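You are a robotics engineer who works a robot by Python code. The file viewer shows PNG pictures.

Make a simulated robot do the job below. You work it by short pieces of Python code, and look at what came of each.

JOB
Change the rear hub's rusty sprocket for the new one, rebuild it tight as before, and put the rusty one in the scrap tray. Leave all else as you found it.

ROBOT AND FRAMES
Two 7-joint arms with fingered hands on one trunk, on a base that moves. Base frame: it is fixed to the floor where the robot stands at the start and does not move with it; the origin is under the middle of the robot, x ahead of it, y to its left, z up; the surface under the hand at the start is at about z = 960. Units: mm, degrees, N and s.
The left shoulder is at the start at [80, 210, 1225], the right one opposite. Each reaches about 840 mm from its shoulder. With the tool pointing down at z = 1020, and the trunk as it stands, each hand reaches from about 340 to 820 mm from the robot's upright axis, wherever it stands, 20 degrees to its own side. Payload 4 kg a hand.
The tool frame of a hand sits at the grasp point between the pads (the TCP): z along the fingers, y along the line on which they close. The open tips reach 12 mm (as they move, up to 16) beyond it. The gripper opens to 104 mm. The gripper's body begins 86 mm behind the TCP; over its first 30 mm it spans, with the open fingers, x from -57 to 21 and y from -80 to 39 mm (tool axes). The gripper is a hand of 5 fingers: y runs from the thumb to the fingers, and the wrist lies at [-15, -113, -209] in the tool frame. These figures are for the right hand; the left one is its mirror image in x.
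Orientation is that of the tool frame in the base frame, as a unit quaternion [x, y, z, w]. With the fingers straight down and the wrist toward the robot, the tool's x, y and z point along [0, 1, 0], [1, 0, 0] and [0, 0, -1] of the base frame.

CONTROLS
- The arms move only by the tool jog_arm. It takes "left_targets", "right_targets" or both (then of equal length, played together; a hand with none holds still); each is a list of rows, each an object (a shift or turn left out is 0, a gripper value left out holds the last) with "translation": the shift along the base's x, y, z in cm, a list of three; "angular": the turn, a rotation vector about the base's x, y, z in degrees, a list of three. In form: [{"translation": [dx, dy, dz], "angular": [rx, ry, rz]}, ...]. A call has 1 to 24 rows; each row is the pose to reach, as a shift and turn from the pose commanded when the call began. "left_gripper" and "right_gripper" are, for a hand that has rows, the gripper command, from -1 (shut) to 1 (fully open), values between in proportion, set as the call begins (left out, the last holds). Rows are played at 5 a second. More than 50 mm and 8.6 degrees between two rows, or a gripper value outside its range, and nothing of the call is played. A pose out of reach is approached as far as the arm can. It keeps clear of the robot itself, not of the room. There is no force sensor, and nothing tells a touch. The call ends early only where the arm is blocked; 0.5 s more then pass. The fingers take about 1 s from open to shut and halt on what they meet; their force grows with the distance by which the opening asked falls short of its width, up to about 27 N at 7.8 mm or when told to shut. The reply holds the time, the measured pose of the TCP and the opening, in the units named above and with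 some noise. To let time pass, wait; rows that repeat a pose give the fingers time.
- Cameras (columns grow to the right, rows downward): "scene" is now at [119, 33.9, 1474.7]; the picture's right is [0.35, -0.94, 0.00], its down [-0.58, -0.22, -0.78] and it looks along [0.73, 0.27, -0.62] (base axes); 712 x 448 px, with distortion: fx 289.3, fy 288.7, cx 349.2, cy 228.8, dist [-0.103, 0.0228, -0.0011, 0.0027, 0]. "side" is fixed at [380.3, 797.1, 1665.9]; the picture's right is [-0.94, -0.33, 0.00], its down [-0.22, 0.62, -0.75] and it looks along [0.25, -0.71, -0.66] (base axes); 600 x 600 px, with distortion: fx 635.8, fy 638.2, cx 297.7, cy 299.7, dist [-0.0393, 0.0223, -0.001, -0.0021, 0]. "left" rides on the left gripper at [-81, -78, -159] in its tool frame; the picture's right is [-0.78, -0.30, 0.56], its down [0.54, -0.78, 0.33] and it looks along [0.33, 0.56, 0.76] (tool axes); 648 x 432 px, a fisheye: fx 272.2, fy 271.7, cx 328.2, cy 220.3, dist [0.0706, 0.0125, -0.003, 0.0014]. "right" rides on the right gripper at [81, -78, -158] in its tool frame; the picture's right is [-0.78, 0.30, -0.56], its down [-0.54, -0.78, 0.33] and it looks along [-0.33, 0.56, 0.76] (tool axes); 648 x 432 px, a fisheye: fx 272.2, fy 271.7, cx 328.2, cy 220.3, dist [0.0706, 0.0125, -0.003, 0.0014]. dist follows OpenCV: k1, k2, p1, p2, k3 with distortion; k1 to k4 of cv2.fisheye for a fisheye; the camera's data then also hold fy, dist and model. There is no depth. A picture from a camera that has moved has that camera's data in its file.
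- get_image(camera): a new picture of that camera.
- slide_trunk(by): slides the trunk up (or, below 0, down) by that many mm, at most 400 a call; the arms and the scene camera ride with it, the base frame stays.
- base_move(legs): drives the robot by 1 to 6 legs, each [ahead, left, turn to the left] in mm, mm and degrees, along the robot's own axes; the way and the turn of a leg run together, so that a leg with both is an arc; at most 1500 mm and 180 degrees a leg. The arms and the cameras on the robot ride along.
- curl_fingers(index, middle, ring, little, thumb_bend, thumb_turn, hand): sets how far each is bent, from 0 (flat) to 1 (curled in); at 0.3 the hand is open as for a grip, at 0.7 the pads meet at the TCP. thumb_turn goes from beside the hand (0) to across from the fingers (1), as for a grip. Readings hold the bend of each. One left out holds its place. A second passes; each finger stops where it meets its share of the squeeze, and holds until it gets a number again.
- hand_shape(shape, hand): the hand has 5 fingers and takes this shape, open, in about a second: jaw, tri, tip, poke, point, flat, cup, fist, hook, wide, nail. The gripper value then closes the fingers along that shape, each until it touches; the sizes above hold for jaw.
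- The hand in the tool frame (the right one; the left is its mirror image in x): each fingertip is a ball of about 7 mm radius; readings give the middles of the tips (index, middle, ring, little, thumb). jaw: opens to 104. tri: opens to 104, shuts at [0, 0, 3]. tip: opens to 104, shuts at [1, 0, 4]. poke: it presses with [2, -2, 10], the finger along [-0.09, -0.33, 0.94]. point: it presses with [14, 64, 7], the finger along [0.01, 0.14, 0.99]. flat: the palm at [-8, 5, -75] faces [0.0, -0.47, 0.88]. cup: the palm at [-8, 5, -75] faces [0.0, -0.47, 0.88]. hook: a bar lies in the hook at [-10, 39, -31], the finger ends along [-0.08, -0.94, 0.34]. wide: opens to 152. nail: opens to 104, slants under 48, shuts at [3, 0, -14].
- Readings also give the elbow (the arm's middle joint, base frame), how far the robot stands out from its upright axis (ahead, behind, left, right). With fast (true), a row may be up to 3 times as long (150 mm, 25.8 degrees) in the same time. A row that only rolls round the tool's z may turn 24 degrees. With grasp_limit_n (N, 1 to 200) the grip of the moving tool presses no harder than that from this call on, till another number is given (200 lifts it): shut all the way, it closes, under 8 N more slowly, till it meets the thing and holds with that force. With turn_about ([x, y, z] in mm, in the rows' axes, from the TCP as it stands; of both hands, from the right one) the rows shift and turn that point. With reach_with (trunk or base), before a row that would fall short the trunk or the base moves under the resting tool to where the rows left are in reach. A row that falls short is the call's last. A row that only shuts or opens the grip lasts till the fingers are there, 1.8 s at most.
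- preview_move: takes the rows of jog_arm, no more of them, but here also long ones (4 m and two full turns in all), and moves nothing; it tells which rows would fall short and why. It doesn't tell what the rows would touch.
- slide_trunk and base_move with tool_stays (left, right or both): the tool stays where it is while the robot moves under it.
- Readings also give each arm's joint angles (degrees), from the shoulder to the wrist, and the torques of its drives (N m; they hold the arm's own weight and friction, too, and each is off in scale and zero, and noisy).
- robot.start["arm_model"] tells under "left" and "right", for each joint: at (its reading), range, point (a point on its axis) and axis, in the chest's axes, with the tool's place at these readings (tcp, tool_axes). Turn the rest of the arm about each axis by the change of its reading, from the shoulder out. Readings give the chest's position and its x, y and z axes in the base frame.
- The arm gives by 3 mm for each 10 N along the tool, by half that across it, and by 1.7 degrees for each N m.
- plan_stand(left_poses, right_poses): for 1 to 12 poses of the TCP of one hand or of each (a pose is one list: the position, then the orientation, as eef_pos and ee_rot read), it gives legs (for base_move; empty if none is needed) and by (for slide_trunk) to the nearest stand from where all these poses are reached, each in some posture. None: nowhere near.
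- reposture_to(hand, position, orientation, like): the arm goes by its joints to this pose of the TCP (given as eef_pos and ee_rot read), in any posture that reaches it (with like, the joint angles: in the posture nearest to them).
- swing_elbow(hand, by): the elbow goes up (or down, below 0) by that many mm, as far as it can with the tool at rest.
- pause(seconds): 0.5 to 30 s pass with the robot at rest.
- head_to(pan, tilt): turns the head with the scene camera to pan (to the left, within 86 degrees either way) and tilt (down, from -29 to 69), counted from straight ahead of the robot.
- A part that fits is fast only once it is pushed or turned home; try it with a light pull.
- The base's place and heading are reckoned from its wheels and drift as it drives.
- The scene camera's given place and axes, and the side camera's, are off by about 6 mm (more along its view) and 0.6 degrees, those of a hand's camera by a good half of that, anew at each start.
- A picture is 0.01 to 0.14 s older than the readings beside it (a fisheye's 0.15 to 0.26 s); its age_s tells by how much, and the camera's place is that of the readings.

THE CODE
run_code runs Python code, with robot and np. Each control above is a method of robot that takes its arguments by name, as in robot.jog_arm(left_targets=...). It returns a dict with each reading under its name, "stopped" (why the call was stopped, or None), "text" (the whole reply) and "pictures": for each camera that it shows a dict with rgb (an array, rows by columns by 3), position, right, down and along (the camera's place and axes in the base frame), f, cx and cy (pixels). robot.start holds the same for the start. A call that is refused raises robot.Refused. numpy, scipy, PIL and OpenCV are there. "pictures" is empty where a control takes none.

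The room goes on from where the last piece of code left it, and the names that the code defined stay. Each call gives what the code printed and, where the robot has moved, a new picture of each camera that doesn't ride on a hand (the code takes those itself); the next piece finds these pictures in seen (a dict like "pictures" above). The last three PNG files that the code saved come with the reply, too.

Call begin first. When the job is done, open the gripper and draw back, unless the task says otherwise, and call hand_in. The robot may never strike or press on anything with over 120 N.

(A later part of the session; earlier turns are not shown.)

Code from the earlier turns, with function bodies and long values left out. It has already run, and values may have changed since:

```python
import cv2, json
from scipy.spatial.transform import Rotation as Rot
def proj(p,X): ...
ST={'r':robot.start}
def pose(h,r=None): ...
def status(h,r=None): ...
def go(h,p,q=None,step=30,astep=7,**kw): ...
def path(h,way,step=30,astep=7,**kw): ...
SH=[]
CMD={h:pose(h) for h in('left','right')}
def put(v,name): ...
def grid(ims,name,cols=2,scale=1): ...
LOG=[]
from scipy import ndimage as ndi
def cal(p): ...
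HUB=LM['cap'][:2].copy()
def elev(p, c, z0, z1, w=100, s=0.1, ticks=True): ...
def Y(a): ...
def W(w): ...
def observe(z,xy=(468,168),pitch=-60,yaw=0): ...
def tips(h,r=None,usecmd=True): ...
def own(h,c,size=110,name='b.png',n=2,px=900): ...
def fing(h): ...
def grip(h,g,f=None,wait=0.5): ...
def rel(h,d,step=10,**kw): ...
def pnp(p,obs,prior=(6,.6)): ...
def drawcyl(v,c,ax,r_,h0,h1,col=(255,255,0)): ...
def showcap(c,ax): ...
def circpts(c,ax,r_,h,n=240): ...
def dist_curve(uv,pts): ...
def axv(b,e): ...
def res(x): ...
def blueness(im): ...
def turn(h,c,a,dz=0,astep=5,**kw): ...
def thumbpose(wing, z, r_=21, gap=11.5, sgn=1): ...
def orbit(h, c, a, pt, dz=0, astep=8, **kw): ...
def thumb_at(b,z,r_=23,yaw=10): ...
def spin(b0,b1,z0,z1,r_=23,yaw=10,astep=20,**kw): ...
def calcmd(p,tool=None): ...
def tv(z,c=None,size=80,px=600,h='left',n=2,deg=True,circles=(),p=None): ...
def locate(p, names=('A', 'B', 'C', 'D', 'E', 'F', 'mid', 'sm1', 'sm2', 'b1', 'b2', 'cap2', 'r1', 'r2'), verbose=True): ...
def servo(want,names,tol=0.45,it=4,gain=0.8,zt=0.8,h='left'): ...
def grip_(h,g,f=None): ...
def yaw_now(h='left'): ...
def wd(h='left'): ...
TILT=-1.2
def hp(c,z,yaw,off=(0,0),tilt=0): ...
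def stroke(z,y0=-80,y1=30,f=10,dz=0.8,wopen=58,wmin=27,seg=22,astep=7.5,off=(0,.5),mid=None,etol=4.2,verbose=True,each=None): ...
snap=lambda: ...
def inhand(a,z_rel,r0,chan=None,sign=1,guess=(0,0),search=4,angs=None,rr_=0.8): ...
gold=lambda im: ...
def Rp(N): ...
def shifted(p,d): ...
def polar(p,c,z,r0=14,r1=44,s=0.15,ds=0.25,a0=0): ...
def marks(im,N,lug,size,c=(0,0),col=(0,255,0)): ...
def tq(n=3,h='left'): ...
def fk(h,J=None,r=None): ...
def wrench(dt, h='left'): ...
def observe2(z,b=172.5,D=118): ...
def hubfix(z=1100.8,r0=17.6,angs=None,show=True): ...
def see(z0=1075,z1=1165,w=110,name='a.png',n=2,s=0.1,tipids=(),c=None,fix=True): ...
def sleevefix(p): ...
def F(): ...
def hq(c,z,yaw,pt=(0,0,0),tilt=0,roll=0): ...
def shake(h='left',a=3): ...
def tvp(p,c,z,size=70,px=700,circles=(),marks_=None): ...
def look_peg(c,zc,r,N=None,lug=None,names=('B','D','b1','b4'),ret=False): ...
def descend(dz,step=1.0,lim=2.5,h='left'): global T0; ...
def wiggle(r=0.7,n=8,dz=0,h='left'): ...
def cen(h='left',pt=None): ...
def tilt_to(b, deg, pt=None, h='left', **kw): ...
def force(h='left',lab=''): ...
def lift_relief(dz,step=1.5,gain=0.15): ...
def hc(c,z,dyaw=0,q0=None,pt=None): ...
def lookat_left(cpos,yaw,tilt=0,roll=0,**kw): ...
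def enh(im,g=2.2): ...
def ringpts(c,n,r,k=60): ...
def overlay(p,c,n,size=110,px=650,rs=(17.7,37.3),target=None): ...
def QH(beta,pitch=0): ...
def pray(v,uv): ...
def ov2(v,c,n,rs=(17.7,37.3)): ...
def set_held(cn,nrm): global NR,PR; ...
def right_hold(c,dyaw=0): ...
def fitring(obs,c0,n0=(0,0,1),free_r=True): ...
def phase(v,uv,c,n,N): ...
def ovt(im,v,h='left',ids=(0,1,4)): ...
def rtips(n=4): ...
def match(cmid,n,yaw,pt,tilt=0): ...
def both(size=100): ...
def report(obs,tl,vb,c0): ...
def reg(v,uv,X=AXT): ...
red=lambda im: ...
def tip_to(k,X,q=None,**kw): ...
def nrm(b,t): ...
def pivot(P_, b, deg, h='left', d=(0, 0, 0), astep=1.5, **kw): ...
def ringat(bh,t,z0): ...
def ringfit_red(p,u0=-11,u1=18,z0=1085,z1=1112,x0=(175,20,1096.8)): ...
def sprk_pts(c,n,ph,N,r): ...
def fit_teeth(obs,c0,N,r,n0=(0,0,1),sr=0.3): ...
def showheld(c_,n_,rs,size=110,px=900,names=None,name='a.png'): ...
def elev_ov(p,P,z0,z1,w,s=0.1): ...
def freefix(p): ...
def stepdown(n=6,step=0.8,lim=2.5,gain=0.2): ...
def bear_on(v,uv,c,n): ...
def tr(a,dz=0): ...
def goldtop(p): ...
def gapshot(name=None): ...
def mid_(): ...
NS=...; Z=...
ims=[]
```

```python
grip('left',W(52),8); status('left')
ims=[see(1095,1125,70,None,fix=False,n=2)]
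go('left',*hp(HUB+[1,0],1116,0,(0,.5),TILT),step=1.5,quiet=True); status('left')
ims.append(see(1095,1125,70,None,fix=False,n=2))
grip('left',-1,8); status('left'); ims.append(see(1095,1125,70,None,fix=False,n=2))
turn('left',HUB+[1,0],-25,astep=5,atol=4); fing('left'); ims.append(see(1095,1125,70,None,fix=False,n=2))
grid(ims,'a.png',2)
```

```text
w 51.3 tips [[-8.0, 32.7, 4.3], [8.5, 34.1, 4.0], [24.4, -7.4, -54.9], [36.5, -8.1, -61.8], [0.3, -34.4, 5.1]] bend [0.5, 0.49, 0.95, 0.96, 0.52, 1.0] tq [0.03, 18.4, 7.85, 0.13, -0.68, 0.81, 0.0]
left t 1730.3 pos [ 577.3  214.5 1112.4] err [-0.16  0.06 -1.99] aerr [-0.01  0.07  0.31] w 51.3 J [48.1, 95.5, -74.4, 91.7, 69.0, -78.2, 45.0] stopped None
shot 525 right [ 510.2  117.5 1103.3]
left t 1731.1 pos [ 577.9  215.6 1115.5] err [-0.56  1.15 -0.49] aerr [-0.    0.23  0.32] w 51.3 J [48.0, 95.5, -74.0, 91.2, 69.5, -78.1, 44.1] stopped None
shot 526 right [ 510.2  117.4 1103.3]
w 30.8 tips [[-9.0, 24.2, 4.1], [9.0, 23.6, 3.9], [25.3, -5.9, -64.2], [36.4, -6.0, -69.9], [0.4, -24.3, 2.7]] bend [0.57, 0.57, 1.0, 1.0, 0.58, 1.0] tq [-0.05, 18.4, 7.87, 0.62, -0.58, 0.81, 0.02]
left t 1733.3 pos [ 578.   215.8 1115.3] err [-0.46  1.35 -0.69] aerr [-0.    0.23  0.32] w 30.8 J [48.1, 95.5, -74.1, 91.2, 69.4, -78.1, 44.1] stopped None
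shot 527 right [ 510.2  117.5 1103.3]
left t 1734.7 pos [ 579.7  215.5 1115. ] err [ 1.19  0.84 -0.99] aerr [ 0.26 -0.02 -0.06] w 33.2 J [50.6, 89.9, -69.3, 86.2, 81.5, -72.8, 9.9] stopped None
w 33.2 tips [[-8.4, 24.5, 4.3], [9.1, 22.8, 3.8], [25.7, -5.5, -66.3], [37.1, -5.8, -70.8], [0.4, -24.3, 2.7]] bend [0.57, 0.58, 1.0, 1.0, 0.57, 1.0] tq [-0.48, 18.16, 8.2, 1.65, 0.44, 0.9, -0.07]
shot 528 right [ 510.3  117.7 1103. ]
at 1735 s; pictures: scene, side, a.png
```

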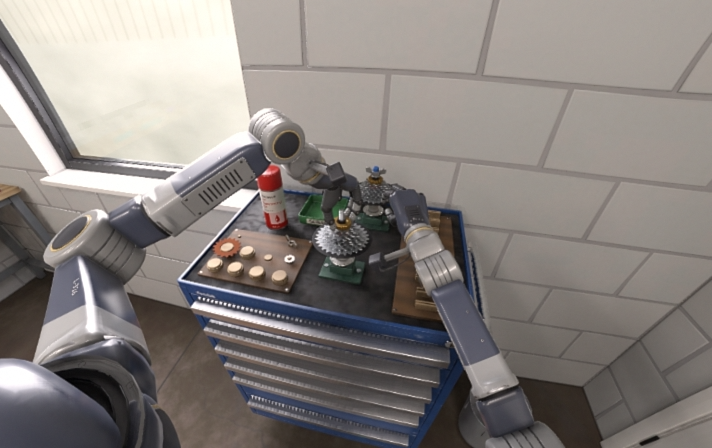

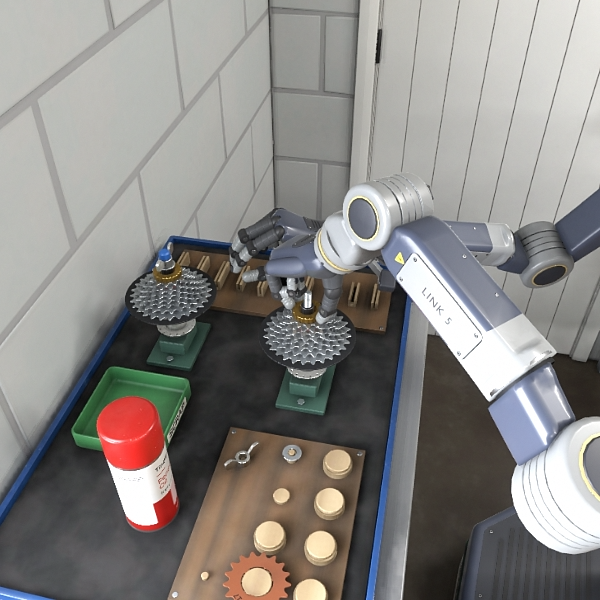

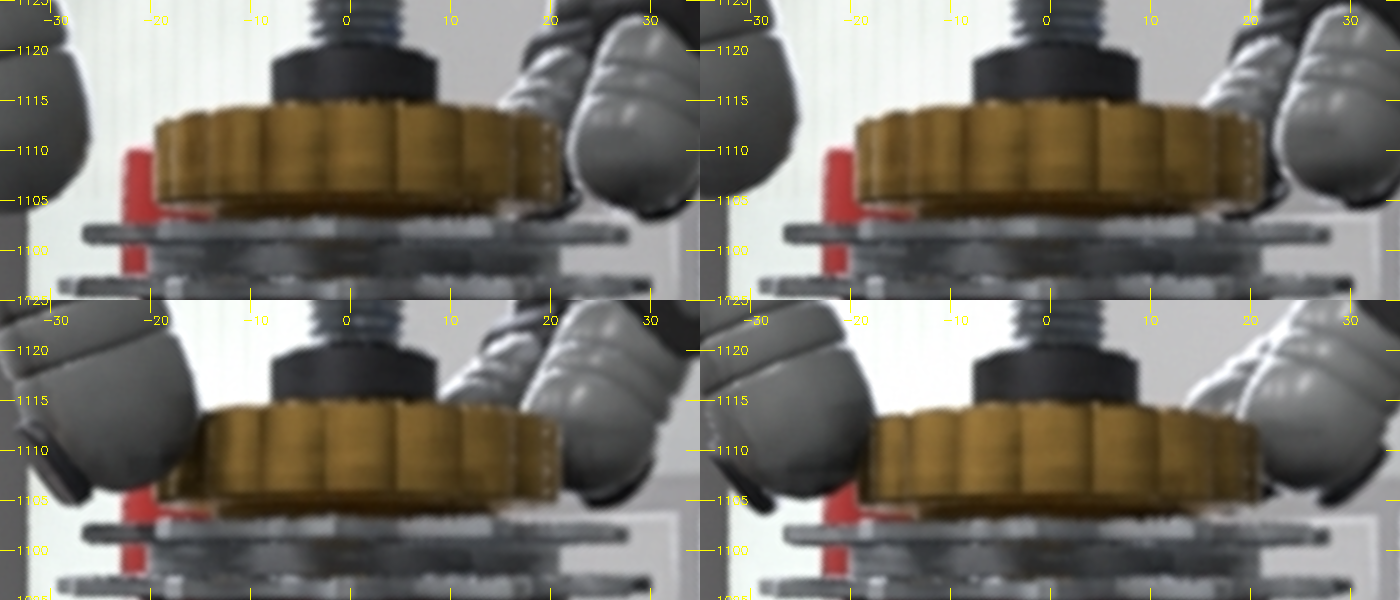

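```python
turn('left',HUB+[1,0],-30,astep=6,atol=4); turn('left',HUB+[1,0],-30,astep=6,atol=4); ims=[]
for k in range(3):
    stroke(1115.6,25,-88,f=8,dz=0,wopen=52,seg=28,verbose=True,off=(0,0)); NS+=1
    grip_('left',W(52)); ims.append(see(1095,1125,70,None,fix=False,n=2))
grid(ims,'a.png',2)
```

```text
left t 1736.0 pos [ 579.8  215.3 1115.1] err [ 1.12  0.44 -0.89] aerr [-0.22 -0.05 -0.09] w 33.0 J [46.6, 87.1, -64.4, 71.7, 98.5, -80.1, -30.5] stopped None
left t 1737.5 pos [ 579.4  214.6 1114.9] err [ 0.48 -0.35 -1.09] aerr [-0.18  0.05  0.04] w 33.0 J [36.6, 88.3, -60.4, 51.9, 106.2, -97.4, -64.5] stopped None
  yaw 2 w 33.3 err [-0.06  0.45 -3.1 ] thumb [-1.4, -24.2, 3.7] tq [-0.41, 1.21, 0.01]
  yaw -20 w 32.9 err [ 0.14  0.15 -2.8 ] thumb [1.6, -24.0, 2.1] tq [0.46, 1.38, 0.07]
  yaw -43 w 32.8 err [ 1.14  0.65 -2.2 ] thumb [0.0, -24.1, 3.0] tq [1.55, 1.33, 0.17]
  yaw -65 w 32.5 err [ 1.24  0.45 -2.2 ] thumb [0.0, -24.1, 3.0] tq [2.19, 0.08, 0.18]
  yaw -88 w 32.5 err [ 0.34  0.95 -1.4 ] thumb [1.1, -24.9, 3.0] tq [1.8, -0.6, 0.16]
shot 529 right [ 510.2  117.5 1103.3]
  yaw 2 w 33.0 err [-0.76  0.45 -1.  ] thumb [-1.3, -24.1, 3.4] tq [0.24, 0.85, -0.05]
  yaw -20 w 33.0 err [-0.36  0.35 -1.1 ] thumb [-0.6, -23.3, 2.3] tq [0.89, 0.92, 0.06]
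  yaw -43 w 33.0 err [ 0.74  0.05 -2.6 ] thumb [-0.6, -23.3, 2.3] tq [1.33, 0.33, 0.06]
  yaw -65 w 33.2 err [-0.76 -0.85  0.1 ] thumb [-1.1, -23.4, 2.7] tq [0.55, 0.12, -0.13]
  yaw -88 w 31.7 err [-1.86 -1.45  1.6 ] thumb [-1.7, -23.3, 3.2] tq [0.25, 0.22, -0.28]
shot 530 right [ 510.2  117.5 1103.4]
  yaw 2 w 33.3 err [-1.06 -1.15 -1.6 ] thumb [-2.4, -22.1, 2.4] tq [0.0, 0.73, -0.31]
  yaw -20 w 32.2 err [-0.86 -0.05  1.4 ] thumb [-1.2, -19.6, 1.5] tq [0.44, 0.24, -0.03]
  yaw -43 w 29.3 err [-1.76 -0.75  3.9 ] thumb [-4.8, -16.8, 2.3] tq [-0.5, 0.78, -0.45]
  yaw -65 w 28.4 err [-3.06 -2.05  3.1 ] thumb [-8.9, -17.0, 2.2] tq [-0.98, 1.55, -0.65]
  yaw -88 w 27.9 err [-3.36 -1.95  2.  ] thumb [-13.5, -13.6, 0.6] tq [-0.72, 2.38, -0.95]
shot 531 right [ 510.1  117.5 1103.5]
at 1787 s; pictures: scene, side, a.png
```

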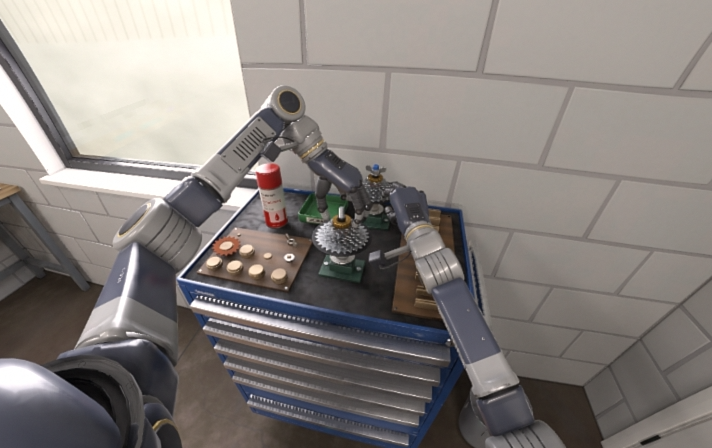

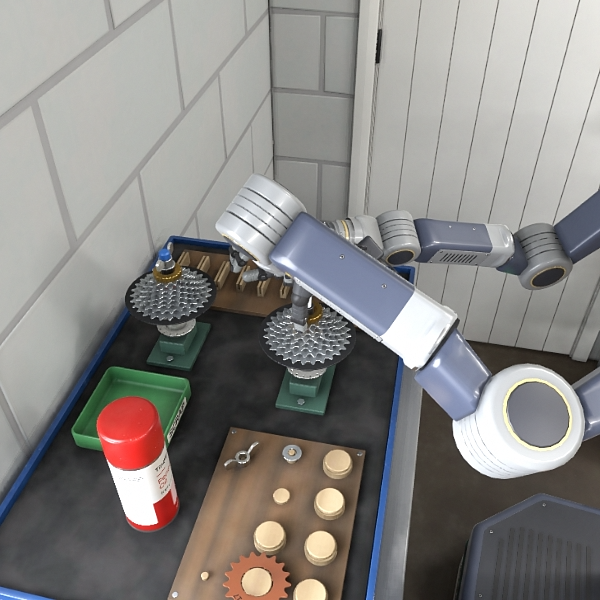

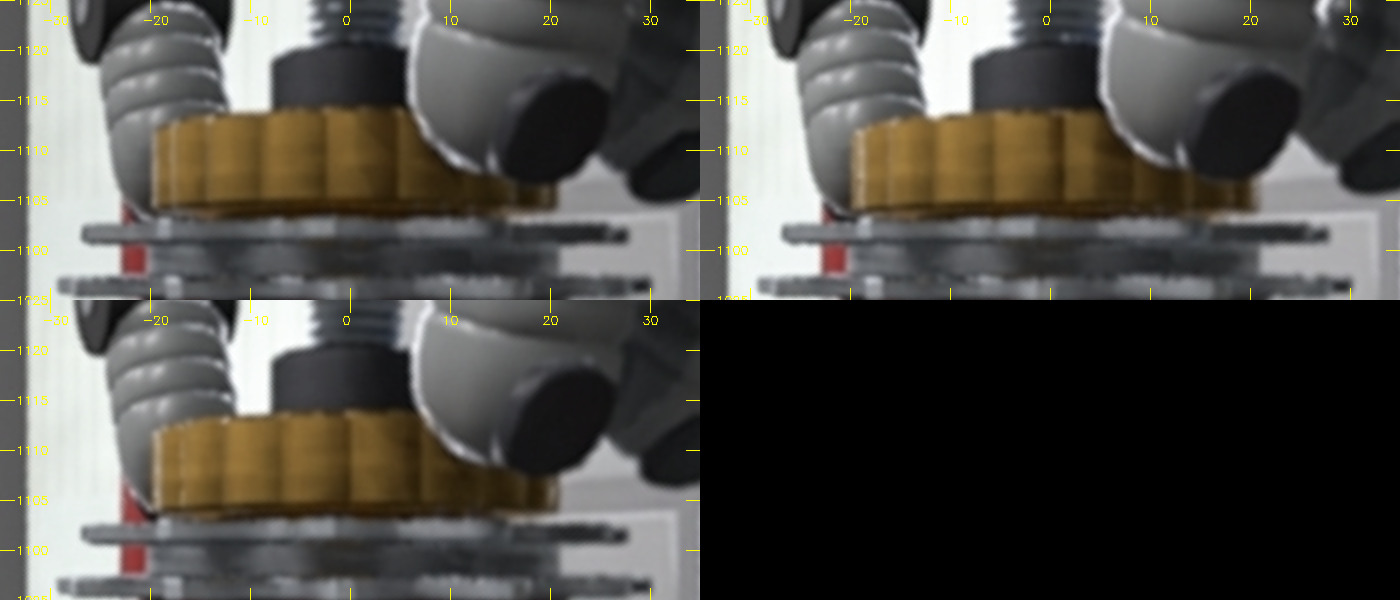

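```python
path('left',[hp(HUB,1126,-88),hp(HUB,1126,-50),hp(HUB,1126,-20)],step=5,quiet=True); fing('left')
print([(p['id'],np.round(p['position']).tolist()) for p in SH if p['cam']=='right' and 90<p['id']<150])
see(1092,1127,70,'a.png',fix=False,n=4,s=0.05)
```

```text
w 52.2 tips [[-7.8, 32.5, 4.4], [9.6, 33.2, 3.7], [25.8, -7.0, -55.5], [37.0, -7.2, -61.8], [0.2, -34.0, 3.1]] bend [0.5, 0.5, 0.95, 0.96, 0.5, 1.0] tq [0.15, 18.04, 8.17, -0.52, -0.16, 0.98, -0.08]
[(91, [469.0, 168.0, 1133.0]), (93, [469.0, 168.0, 1133.0]), (95, [469.0, 168.0, 1133.0]), (96, [469.0, 168.0, 1133.0]), (98, [469.0, 168.0, 1133.0]), (108, [466.0, 167.0, 1121.0]), (109, [466.0, 167.0, 1121.0]), (110, [468.0, 166.0, 1122.0]), (112, [468.0, 167.0, 1120.0]), (119, [466.0, 166.0, 1109.0]), (120, [466.0, 165.0, 1109.0]), (121, [466.0, 165.0, 1110.0]), (122, [467.0, 166.0, 1109.0]), (123, [467.0, 165.0, 1109.0]), (124, [466.0, 165.0, 1110.0]), (125, [467.0, 165.0, 1110.0]), (126, [470.0, 165.0, 1109.0]), (128, [468.0, 166.0, 1111.0]), (129, [467.0, 166.0, 1110.0]), (130, [470.0, 162.0, 1109.0]), (133, [466.0, 166.0, 1110.0]), (134, [466.0, 165.0, 1110.0]), (135, [466.0, 165.0, 1111.0]), (136, [467.0, 165.0, 1109.0]), (137, [467.0, 165.0, 1109.0]), (138, [467.0, 165.0, 1109.0]), (139, [467.0, 165.0, 1110.0]), (140, [467.0, 165.0, 1109.0]), (141, [467.0, 164.0, 1109.0]), (142, [467.0, 165.0, 1109.0]), (143, [467.0, 164.0, 1109.0]), (144, [467.0, 166.0, 1109.0]), (145, [467.0, 165.0, 1108.0]), (146, [467.0, 166.0, 1108.0]), (147, [466.0, 167.0, 1109.0]), (148, [467.0, 166.0, 1109.0]), (149, [467.0, 166.0, 1110.0])]
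shot 532 right [ 509.9  117.2 1103.2]
at 1790 s; pictures: scene, side, a.png
```

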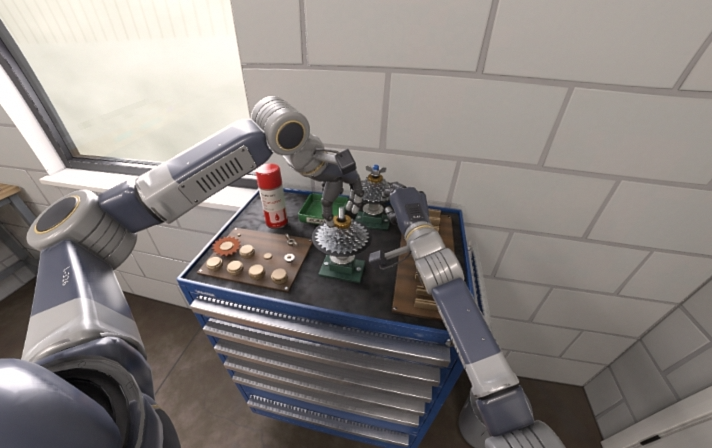

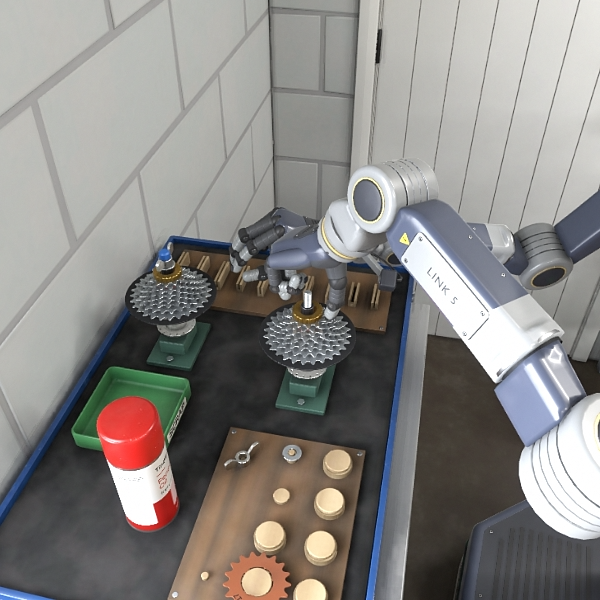

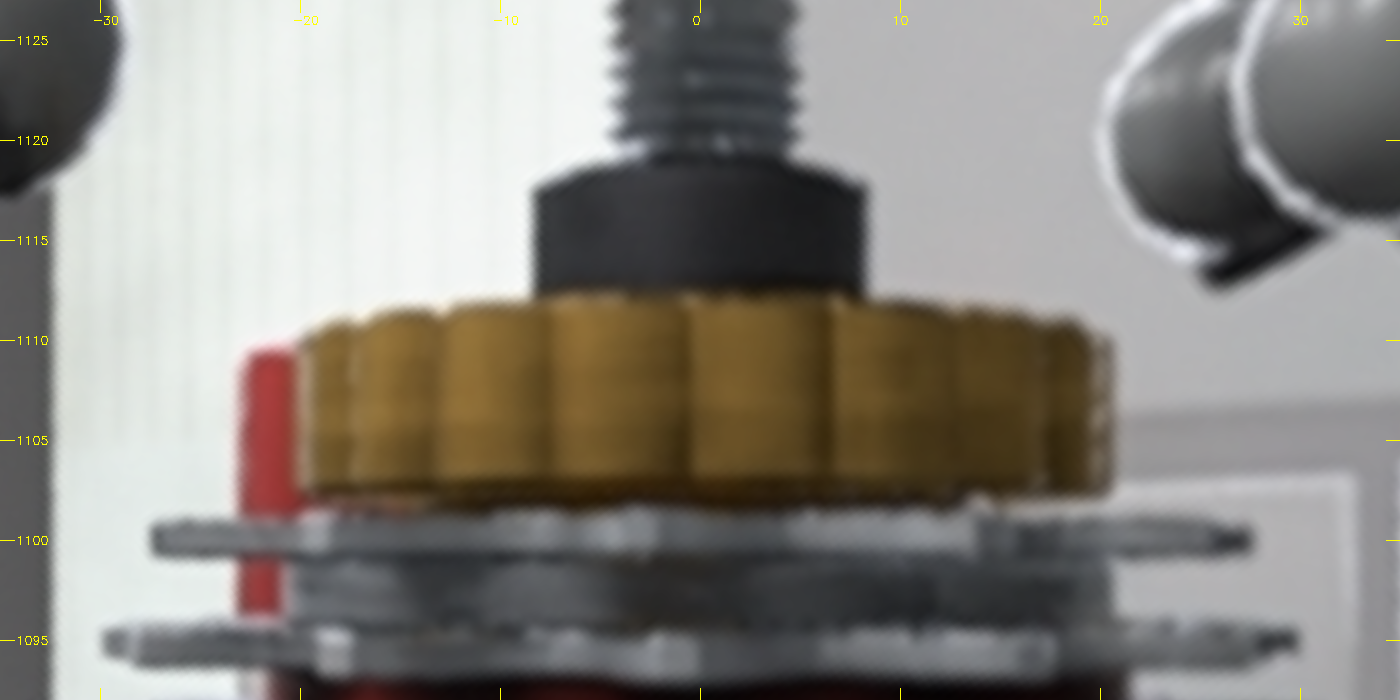

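```python
put(elev(cal(SH[119]),HUB,1092,1127,70,0.05),'b.png'); put(elev(cal(SH[120]),HUB,1092,1127,70,0.05),'c.png')
print(cal(SH[119])['position'],ST['obs']['position'])
```

```text
[ 468.52  163.35 1104.95] [ 512.88  116.43 1098.74]
at 1790 s; pictures: b.png, c.png
```

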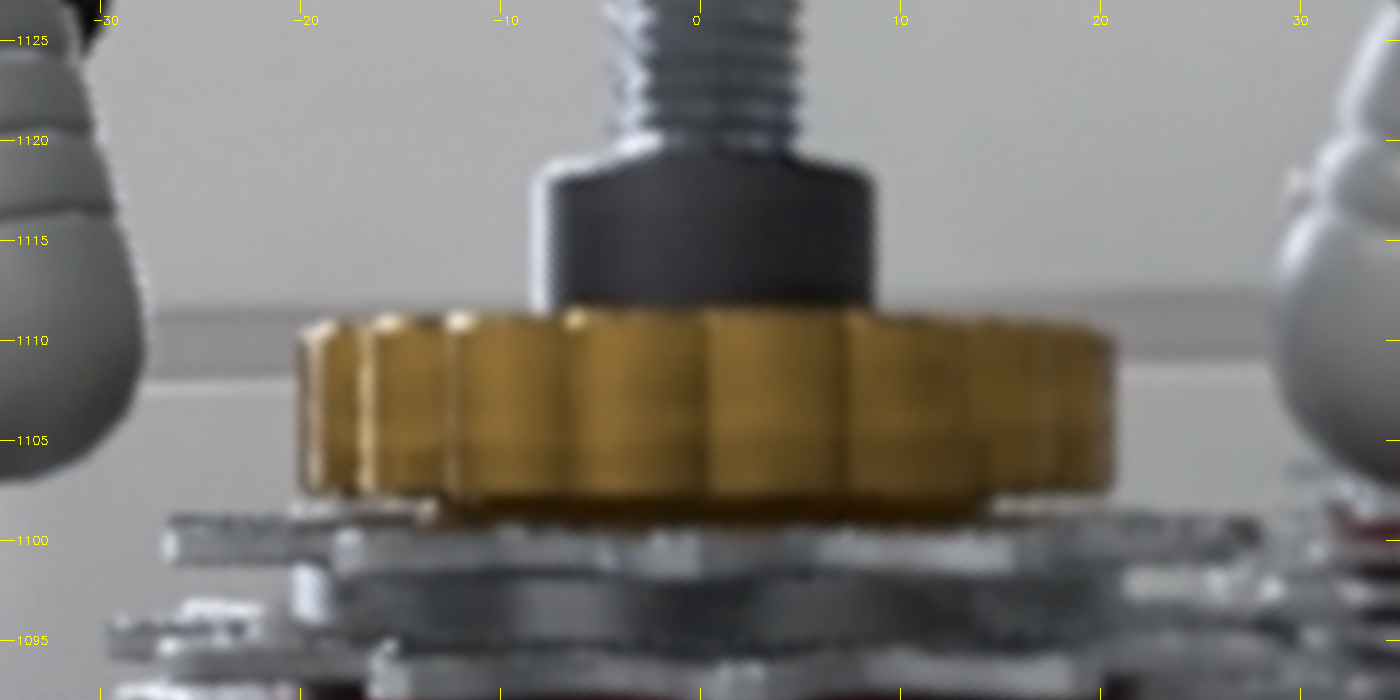

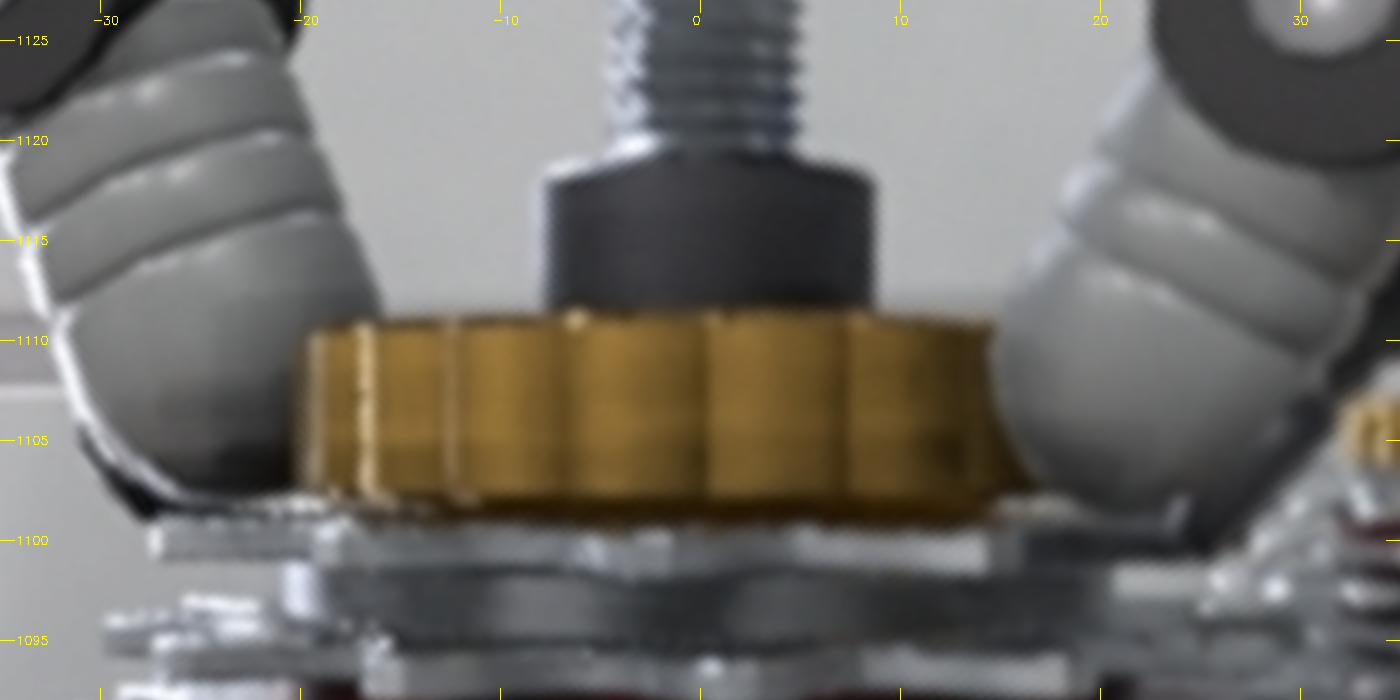

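```python
def flute(p):
    # bearing of the flute notches on the near side, modulo the flute pitch
    cb=np.degrees(np.arctan2(*(p['position'][:2]-HUB)[::-1])); b=np.arange(cb-32,cb+32,0.25); prof=0
    e=elev(p,HUB,1113,1116.5,30,0.05,False).astype(float).mean((0,2)); g=np.gradient(ndi.gaussian_filter1d(e,3)); du=((400+np.argmax(g[400:540]))+(60+np.argmin(g[60:200])))/2*0.05-14.975
    d=np.r_[HUB-p['position'][:2],0]; d/=np.linalg.norm(d); q=shifted(p,-du*np.cross(d,[0,0,1]))
    for z in np.arange(1104.5,1109,0.5):
        uv=proj(q,np.c_[HUB[0]+19.6*np.cos(np.radians(b)),HUB[1]+19.6*np.sin(np.radians(b)),np.full(len(b),z)]).astype(np.float32)
        prof=prof+cv2.remap(p['rgb'],uv[None,:,0],uv[None,:,1],cv2.INTER_CUBIC)[0,:,0].astype(float)
    g=np.gradient(ndi.gaussian_filter1d(np.log(prof),2)); return b,g,du
def flutephase(p,N=20):
    b,g,du=flute(p); g=np.clip(g-np.median(g),0,None)**2; z=np.sum(g*np.exp(1j*np.radians(b)*N)); return round(np.degrees(np.angle(z))/N%(360/N),1),round(abs(z)/g.sum(),2),round(du,2)
for N in (18,20,21,22,24): print(N,flutephase(ST['obs'],N))
grip_('left',W(56)); C1=HUB+[0.6,0]
YS=[-5,-11,-17,-23,-29,-35,-41,-47]; ZT=1114.0
path('left',[hp(C1,1120,0,(0,0),0),hp(C1,ZT,0,(0,0),0),hp(C1,ZT,YS[0],(0,0),0)],step=2,astep=5,quiet=True); BASE={}
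for y in YS:
    go('left',*hp(C1,ZT,y,(0,0),0),astep=3,quiet=True); BASE[y]=tq(2); print(y,pose('left')[0]-CMD['left'][0],BASE[y][4:])
path('left',[hp(C1,1120,-47,(0,0),0),hp(C1,1120,0,(0,0),0),hp(C1,ZT,0,(0,0),0),hp(C1,ZT,YS[0],(0,0),0)],step=2,astep=5,quiet=True)
grip('left',-1,12); status('left')
see(1092,1127,80,'a.png',fix=False,n=2,s=0.06); print(flutephase(ST['obs']))
```

```text
18 (np.float64(15.0), np.float64(0.73), np.float64(0.0))
20 (np.float64(1.7), np.float64(0.91), np.float64(0.0))
21 (np.float64(13.1), np.float64(0.93), np.float64(0.0))
22 (np.float64(7.0), np.float64(0.9), np.float64(0.0))
24 (np.float64(11.6), np.float64(0.69), np.float64(0.0))
-5 [-0.56 -2.05 -1.8 ] [-0.55  0.86  0.01]
-11 [-0.36 -1.75 -1.8 ] [-0.45  0.95  0.  ]
-17 [-0.06  0.35 -1.7 ] [-0.3   0.99  0.01]
-23 [ 0.54  0.25 -0.1 ] [-0.16  1.05  0.  ]
-29 [-0.26  0.05 -0.3 ] [-0.03  1.06  0.01]
-35 [-1.26 -1.25 -0.4 ] [0.14 1.03 0.03]
-41 [-0.36 -0.15 -2.4 ] [0.26 1.04 0.  ]
-47 [-0.56  0.05 -2.6 ] [0.41 0.97 0.03]
w 29.2 tips [[-9.2, 20.2, 3.8], [9.5, 20.8, 4.0], [24.3, -4.6, -64.7], [35.7, -6.1, -70.1], [0.7, -21.0, 1.9]] bend [0.6, 0.59, 1.0, 1.0, 0.58, 1.0] tq [0.39, 18.15, 7.55, -0.01, -0.52, 0.58, -0.07]
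left t 1813.5 pos [ 577.7  214.6 1112.4] err [-0.86  0.15 -1.6 ] aerr [-0.32  0.01  0.06] w 29.2 J [49.5, 97.3, -76.2, 89.8, 75.3, -73.8, 37.8] stopped None
shot 533 right [ 510.3  117.3 1103.3]
(np.float64(1.9), np.float64(0.78), np.float64(0.38))
at 1814 s; pictures: scene, side, a.png
```

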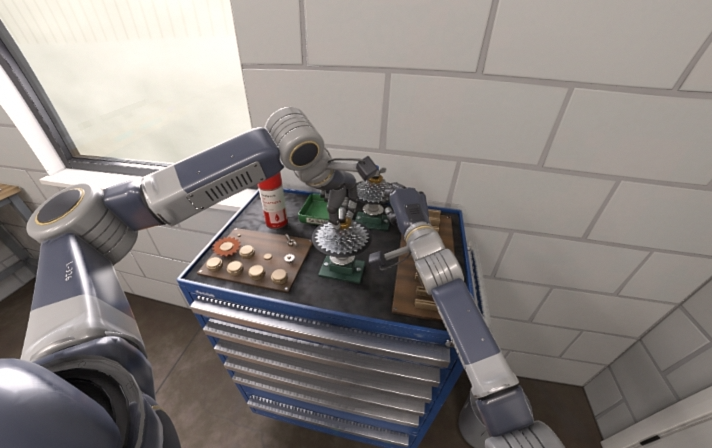

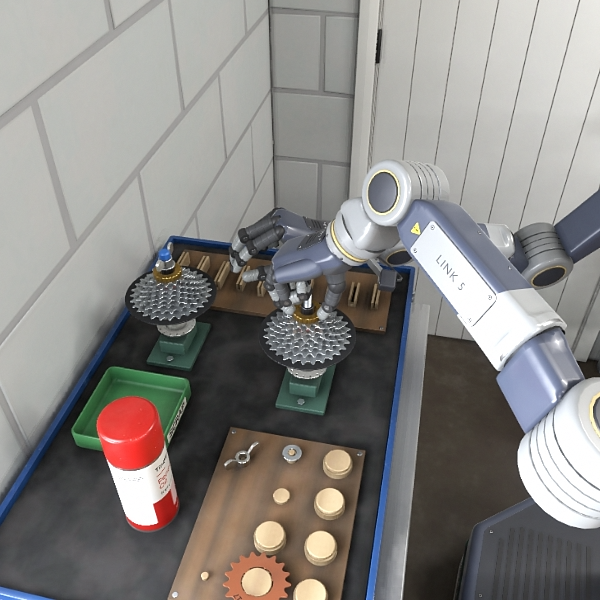

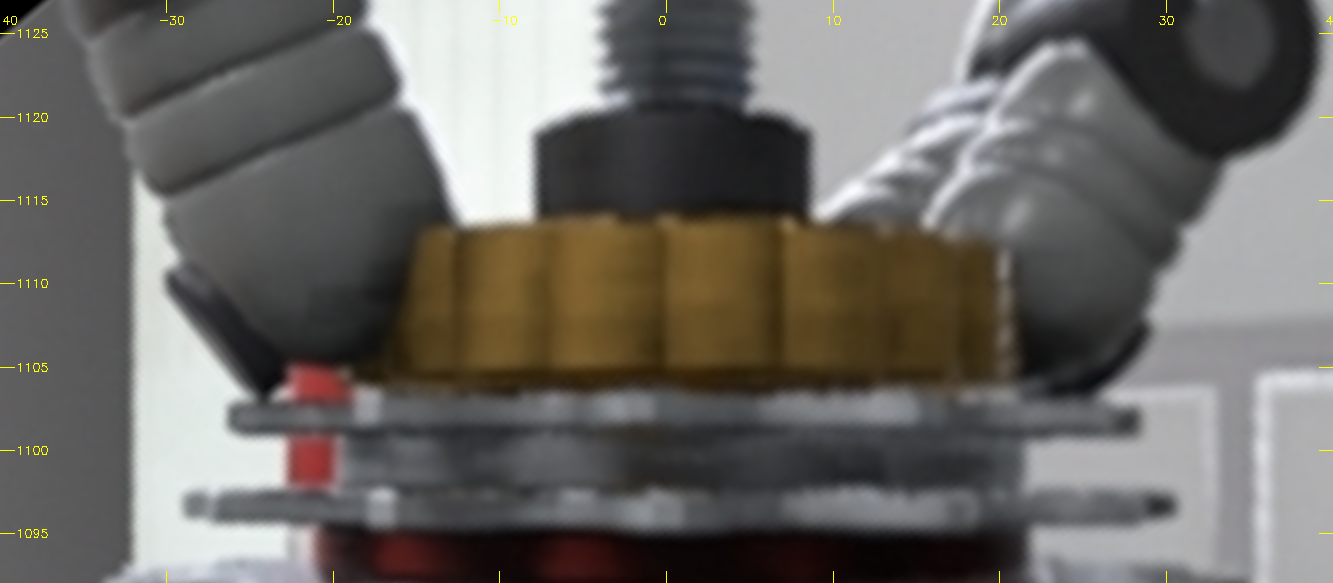

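```python
grip('left',-1,22); ims=[]
def tstep(y):
    go('left',*hp(C1,ZT,y,(0,0),0),astep=2,quiet=True,atol=4); t_=tq(2); w=wrench(t_-BASE[y]); ims.append(see(1096,1122,70,None,fix=False,n=1)); e=pose('left')[0]-CMD['left'][0]
    print('yaw',y,'w',ST['r']['left_width'],'F',w[:3].round(1),'Mz %.2f dJ7 %.2f'%(w[5],(t_-BASE[y])[6]),'err',e.round(1),'thumb',ST['r']['left_fingertips'][4],'flute',flutephase(ST['obs'],21))
    return w,e
for y in YS[:6]:
    w,e=tstep(y)
    if np.linalg.norm(w[:3])>14 or wd()<21 or abs(ST['r']['left_fingertips'][4][0])>7: break
grid(ims,'a.png',2)
```

```text
w 22.3 tips [[-8.9, 19.1, 3.9], [9.2, 20.9, 5.2], [24.8, -5.6, -65.0], [36.8, -5.0, -69.7], [0.2, -16.9, 1.8]] bend [0.61, 0.58, 1.0, 1.0, 0.61, 1.0] tq [-0.21, 14.0, 2.39, 0.8, 0.29, -0.18, -0.23]
shot 534 right [ 509.3  118.1 1102.6]
yaw -5 w 21.9 F [  1.5  -0.4 -14.9] Mz -0.29 dJ7 -0.32 err [-0.1 -0.1  3.8] thumb [0.2, -16.9, 1.8] flute (np.float64(13.2), np.float64(0.92), np.float64(-0.22))
at 1816 s; pictures: scene, side, a.png
```

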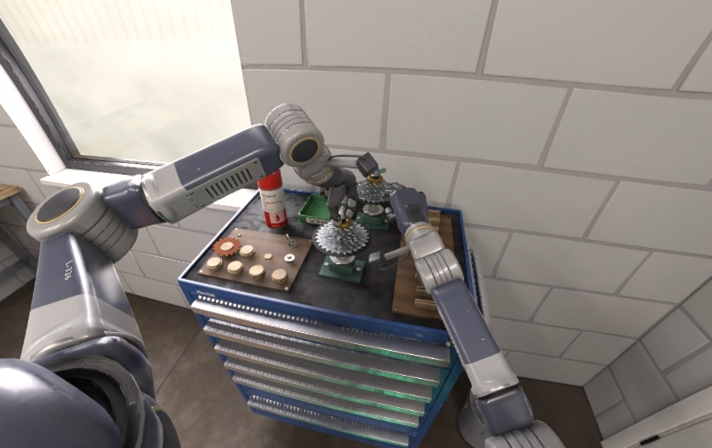

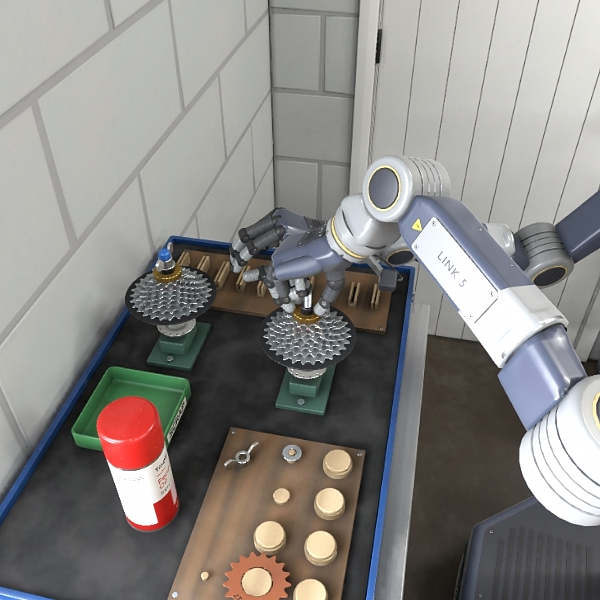

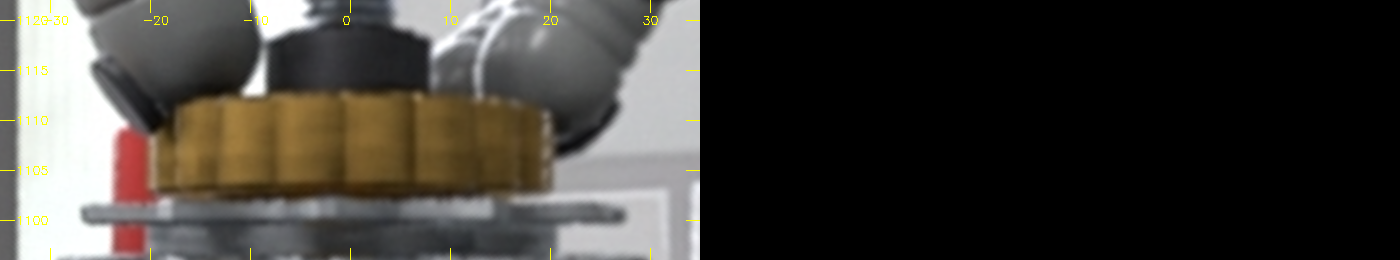

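```python
def links(h,J):
    m=robot.start['arm_model'][h]; pts=np.array(m['point'],float); ax=np.array(m['axis'],float); ax/=np.linalg.norm(ax,axis=1)[:,None]; Rs=[]; Rc=Rot.identity()
    for i in range(7):
        R_=Rot.from_rotvec(ax[i]*np.radians(J[i]-m['at'][i]))
        if i<6: pts[i+1:]=pts[i]+R_.apply(pts[i+1:]-pts[i]); ax[i+1:]=R_.apply(ax[i+1:])
        Rc=R_*Rc; Rs.append(Rc.as_matrix())
    return pts/1000,ax,Rs
def greg(h,J):
    pts,ax,Rs=links(h,J); g=np.array([0,0,9.81]); Yr=np.zeros((7,28))
    for i in range(7):
        w=np.cross(g,ax[i])
        for j in range(i,7): Yr[i,4*j]=w@(pts[j]-pts[i]); Yr[i,4*j+1:4*j+4]=w@Rs[j]
    return Yr
GM={}
def gfit(h):
    rs=[r for _,_,r in LOG]; Js=np.array([r[h+'_joint angles'] for r in rs]); Ts=np.array([r[h+'_joint torques'] for r in rs]); Ys=np.array([greg(h,J) for J in Js]); P=[]
    for i in range(7):
        A=np.c_[Ys[:,i,:],np.ones(len(rs))]; w=np.ones(len(rs)); s=[.15,.4,.25,.25,.08,.06,.03][i]
        for it in range(15):
            x=np.linalg.solve((A.T*w)@A+1e-3*np.eye(29),(A.T*w)@Ts[:,i]); e=Ts[:,i]-A@x; w=1/(1+(e/s)**2)
        P.append(x); print(h,i,'median |e|',np.median(np.abs(e)).round(3))
    GM[h]=np.array(P)
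gfit('left')
def gt(h,r): return (np.c_[greg(h,r[h+'_joint angles']),np.ones(7)]*GM[h]).sum(1)
def wr(h='left',r=None,T=None,mp=(.1,.1,1.0)):
    r=r or ST['r']; dt=np.array(r[h+'_joint torques'] if T is None else T)-gt(h,r); pts,ax,tcp,_=fk(h,r=r); Jv=np.cross(ax,(tcp-pts)/1000); Wt=1/np.array([.2,.5,.3,.3,.1,.08,.04])
    A_=np.r_[np.c_[Jv,ax]*Wt[:,None],np.c_[np.zeros((3,3)),np.eye(3)/np.array(mp)]]
    return np.linalg.lstsq(A_,np.r_[dt*Wt,0,0,0],rcond=None)[0]
for i in list(range(127,136))+[144,145,155,156,157]: print(i,LOG[i][2]['t'],LOG[i][2]['left_width'],wr(r=LOG[i][2]).round(2))
for i in range(len(LOG)):
    r=LOG[i][2]
    if 1740<r['t']<1790 and r['left_width']<40: print(i,r['t'],r['left_width'],wr(r=r).round(2))
print(wr().round(2))
```

```text
left 0 median |e| 0.196
left 1 median |e| 0.398
left 2 median |e| 0.197
left 3 median |e| 0.292
left 4 median |e| 0.069
left 5 median |e| 0.073
left 6 median |e| 0.043
127 330.9 56.8 [ 0.01 -0.22 -0.44  0.01 -0.03  0.06]
128 332.1 56.8 [ 0.24 -0.45 -0.79  0.02 -0.03  0.11]
129 334.2 30.1 [ 0.37  1.72 -0.29  0.07  0.01 -0.01]
130 335.8 29.0 [ 3.15  2.05  0.99  0.12 -0.01  0.38]
131 337.6 29.0 [-1.16 -0.34 -0.59  0.11  0.03  0.58]
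132 339.5 28.3 [-5.23 -1.13 -0.82 -0.04 -0.06  0.23]
133 341.4 29.8 [ 3.6   1.88 -4.21  0.16  0.08  0.18]
134 343.0 28.9 [ 1.26  3.   -4.41  0.14  0.04  0.25]
135 346.5 16.9 [-24.27   1.57  -2.45   0.02  -0.03   0.  ]
144 369.4 35.0 [ 0.81  3.55 -2.02  0.13  0.01  0.22]
145 370.9 35.6 [-2.62  4.66  0.02  0.25  0.05  0.21]
155 388.8 34.1 [ 0.36  1.41 -0.44 -0.    0.04 -0.09]
156 389.9 34.1 [-2.85  2.89  0.07  0.14  0.05  0.15]
157 390.8 33.7 [-2.13  2.16  0.17  0.22  0.04  0.18]
958 1745.6 33.3 [-2.25 -0.81  0.27 -0.07 -0.06  0.08]
959 1747.4 33.3 [-2.4  -1.65  5.07 -0.03  0.02 -0.09]
960 1748.7 32.9 [-3.43 -1.63  4.29 -0.06 -0.07 -0.06]
961 1749.9 32.8 [-3.35 -2.68  5.63 -0.04  0.01 -0.05]
962 1751.1 32.5 [-6.04 -1.47  5.15 -0.01 -0.01 -0.07]
963 1752.2 32.5 [-5.24 -1.23  1.13  0.02  0.01 -0.06]
968 1761.9 32.8 [-3.14 -1.36  0.93 -0.08 -0.02 -0.06]
969 1763.6 33.0 [-5.48 -1.47  3.13 -0.16 -0.06 -0.2 ]
970 1764.7 33.0 [-4.6  -1.55  1.69 -0.15 -0.01 -0.12]
971 1765.8 33.0 [-5.11 -0.65  0.32 -0.11 -0.02 -0.09]
972 1767.1 33.2 [-1.08 -0.08 -4.34  0.04  0.03 -0.16]
973 1768.3 31.7 [ 0.77 -0.39 -8.3  -0.01  0.02 -0.23]
978 1778.3 33.2 [-1.31 -1.3  -0.89  0.01 -0.02  0.03]
979 1780.0 33.3 [-1.12 -0.23 -3.78 -0.14 -0.05 -0.45]
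980 1781.4 32.2 [ -0.49  -1.3  -10.14  -0.16  -0.08  -0.07]
981 1782.6 29.3 [  4.99   0.48 -10.25  -0.09   0.03  -0.38]
982 1783.6 28.4 [ 8.38  1.33 -8.92  0.01  0.03 -0.4 ]
983 1784.8 27.9 [12.04  0.83 -7.95  0.    0.03 -0.58]
[  1.32  -0.55 -14.36  -0.03  -0.05  -0.28]
at 1816 s; pictures: none, as the robot has not moved
```

```python
ims=[]
def tstep(y,dz=0):
    p,q=hp(C1,ZT+dz,y,(0,0),0); go('left',p,q,astep=2,quiet=True,atol=5,tol=9); t_=tq(2); w=wr(T=t_); ims.append(see(1096,1122,70,None,fix=False,n=1)); e=pose('left')[0]-CMD['left'][0]
    print('yaw',y,'w',ST['r']['left_width'],'F',w[:3].round(1),'Mz %.2f'%w[5],'err',e.round(1),'thumb',ST['r']['left_fingertips'][4],'flute',np.round(flutephase(ST['obs'],21),1))
    return w,e
for y in (-11,-17,-23,-29,-35,-41):
    w,e=tstep(y)
    if np.hypot(*w[:2])>12 or wd()<17 or abs(ST['r']['left_fingertips'][4][0])>8 or w[5]<-0.85: break
grid(ims,'a.png',2)
```

```text
shot 535 right [ 509.3  118.4 1102.6]
yaw -11 w 21.7 F [  0.3  -3.2 -13. ] Mz -0.45 err [0.7 2.  3.9] thumb [-2.1, -16.5, 2.0] flute [11.5  0.9 -0.2]
shot 536 right [ 509.4  118.4 1102.5]
yaw -17 w 21.7 F [ -1.   -3.4 -14.7] Mz -0.52 err [0.2 1.4 3.5] thumb [-3.1, -17.3, 1.5] flute [ 8.3  1.  -0.2]
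shot 537 right [ 509.5  118.6 1102.5]
yaw -23 w 21.7 F [ -3.   -4.5 -14.5] Mz -0.56 err [1.1 2.2 4.2] thumb [-5.2, -17.6, 1.8] flute [ 5.6  0.9 -0.2]
shot 538 right [ 509.8  118.4 1102.4]
yaw -29 w 21.7 F [ -5.7  -3.2 -14.6] Mz -0.58 err [1.4 2.7 4.2] thumb [-5.2, -17.6, 1.8] flute [ 1.8  1.  -0.2]
shot 539 right [ 509.5  118.5 1103. ]
yaw -35 w 21.7 F [ -6.   -5.8 -12.5] Mz -0.60 err [2.9 2.8 4.2] thumb [-6.4, -16.5, 1.7] flute [ 0.1  0.9 -0.4]
shot 540 right [ 509.7  118.6 1103. ]
yaw -41 w 21.8 F [ -8.1  -6.2 -11.6] Mz -0.65 err [2.9 3.9 3.6] thumb [-8.7, -17.5, 1.5] flute [ 0.2  0.9 -0.4]
at 1827 s; pictures: scene, side, a.png
```

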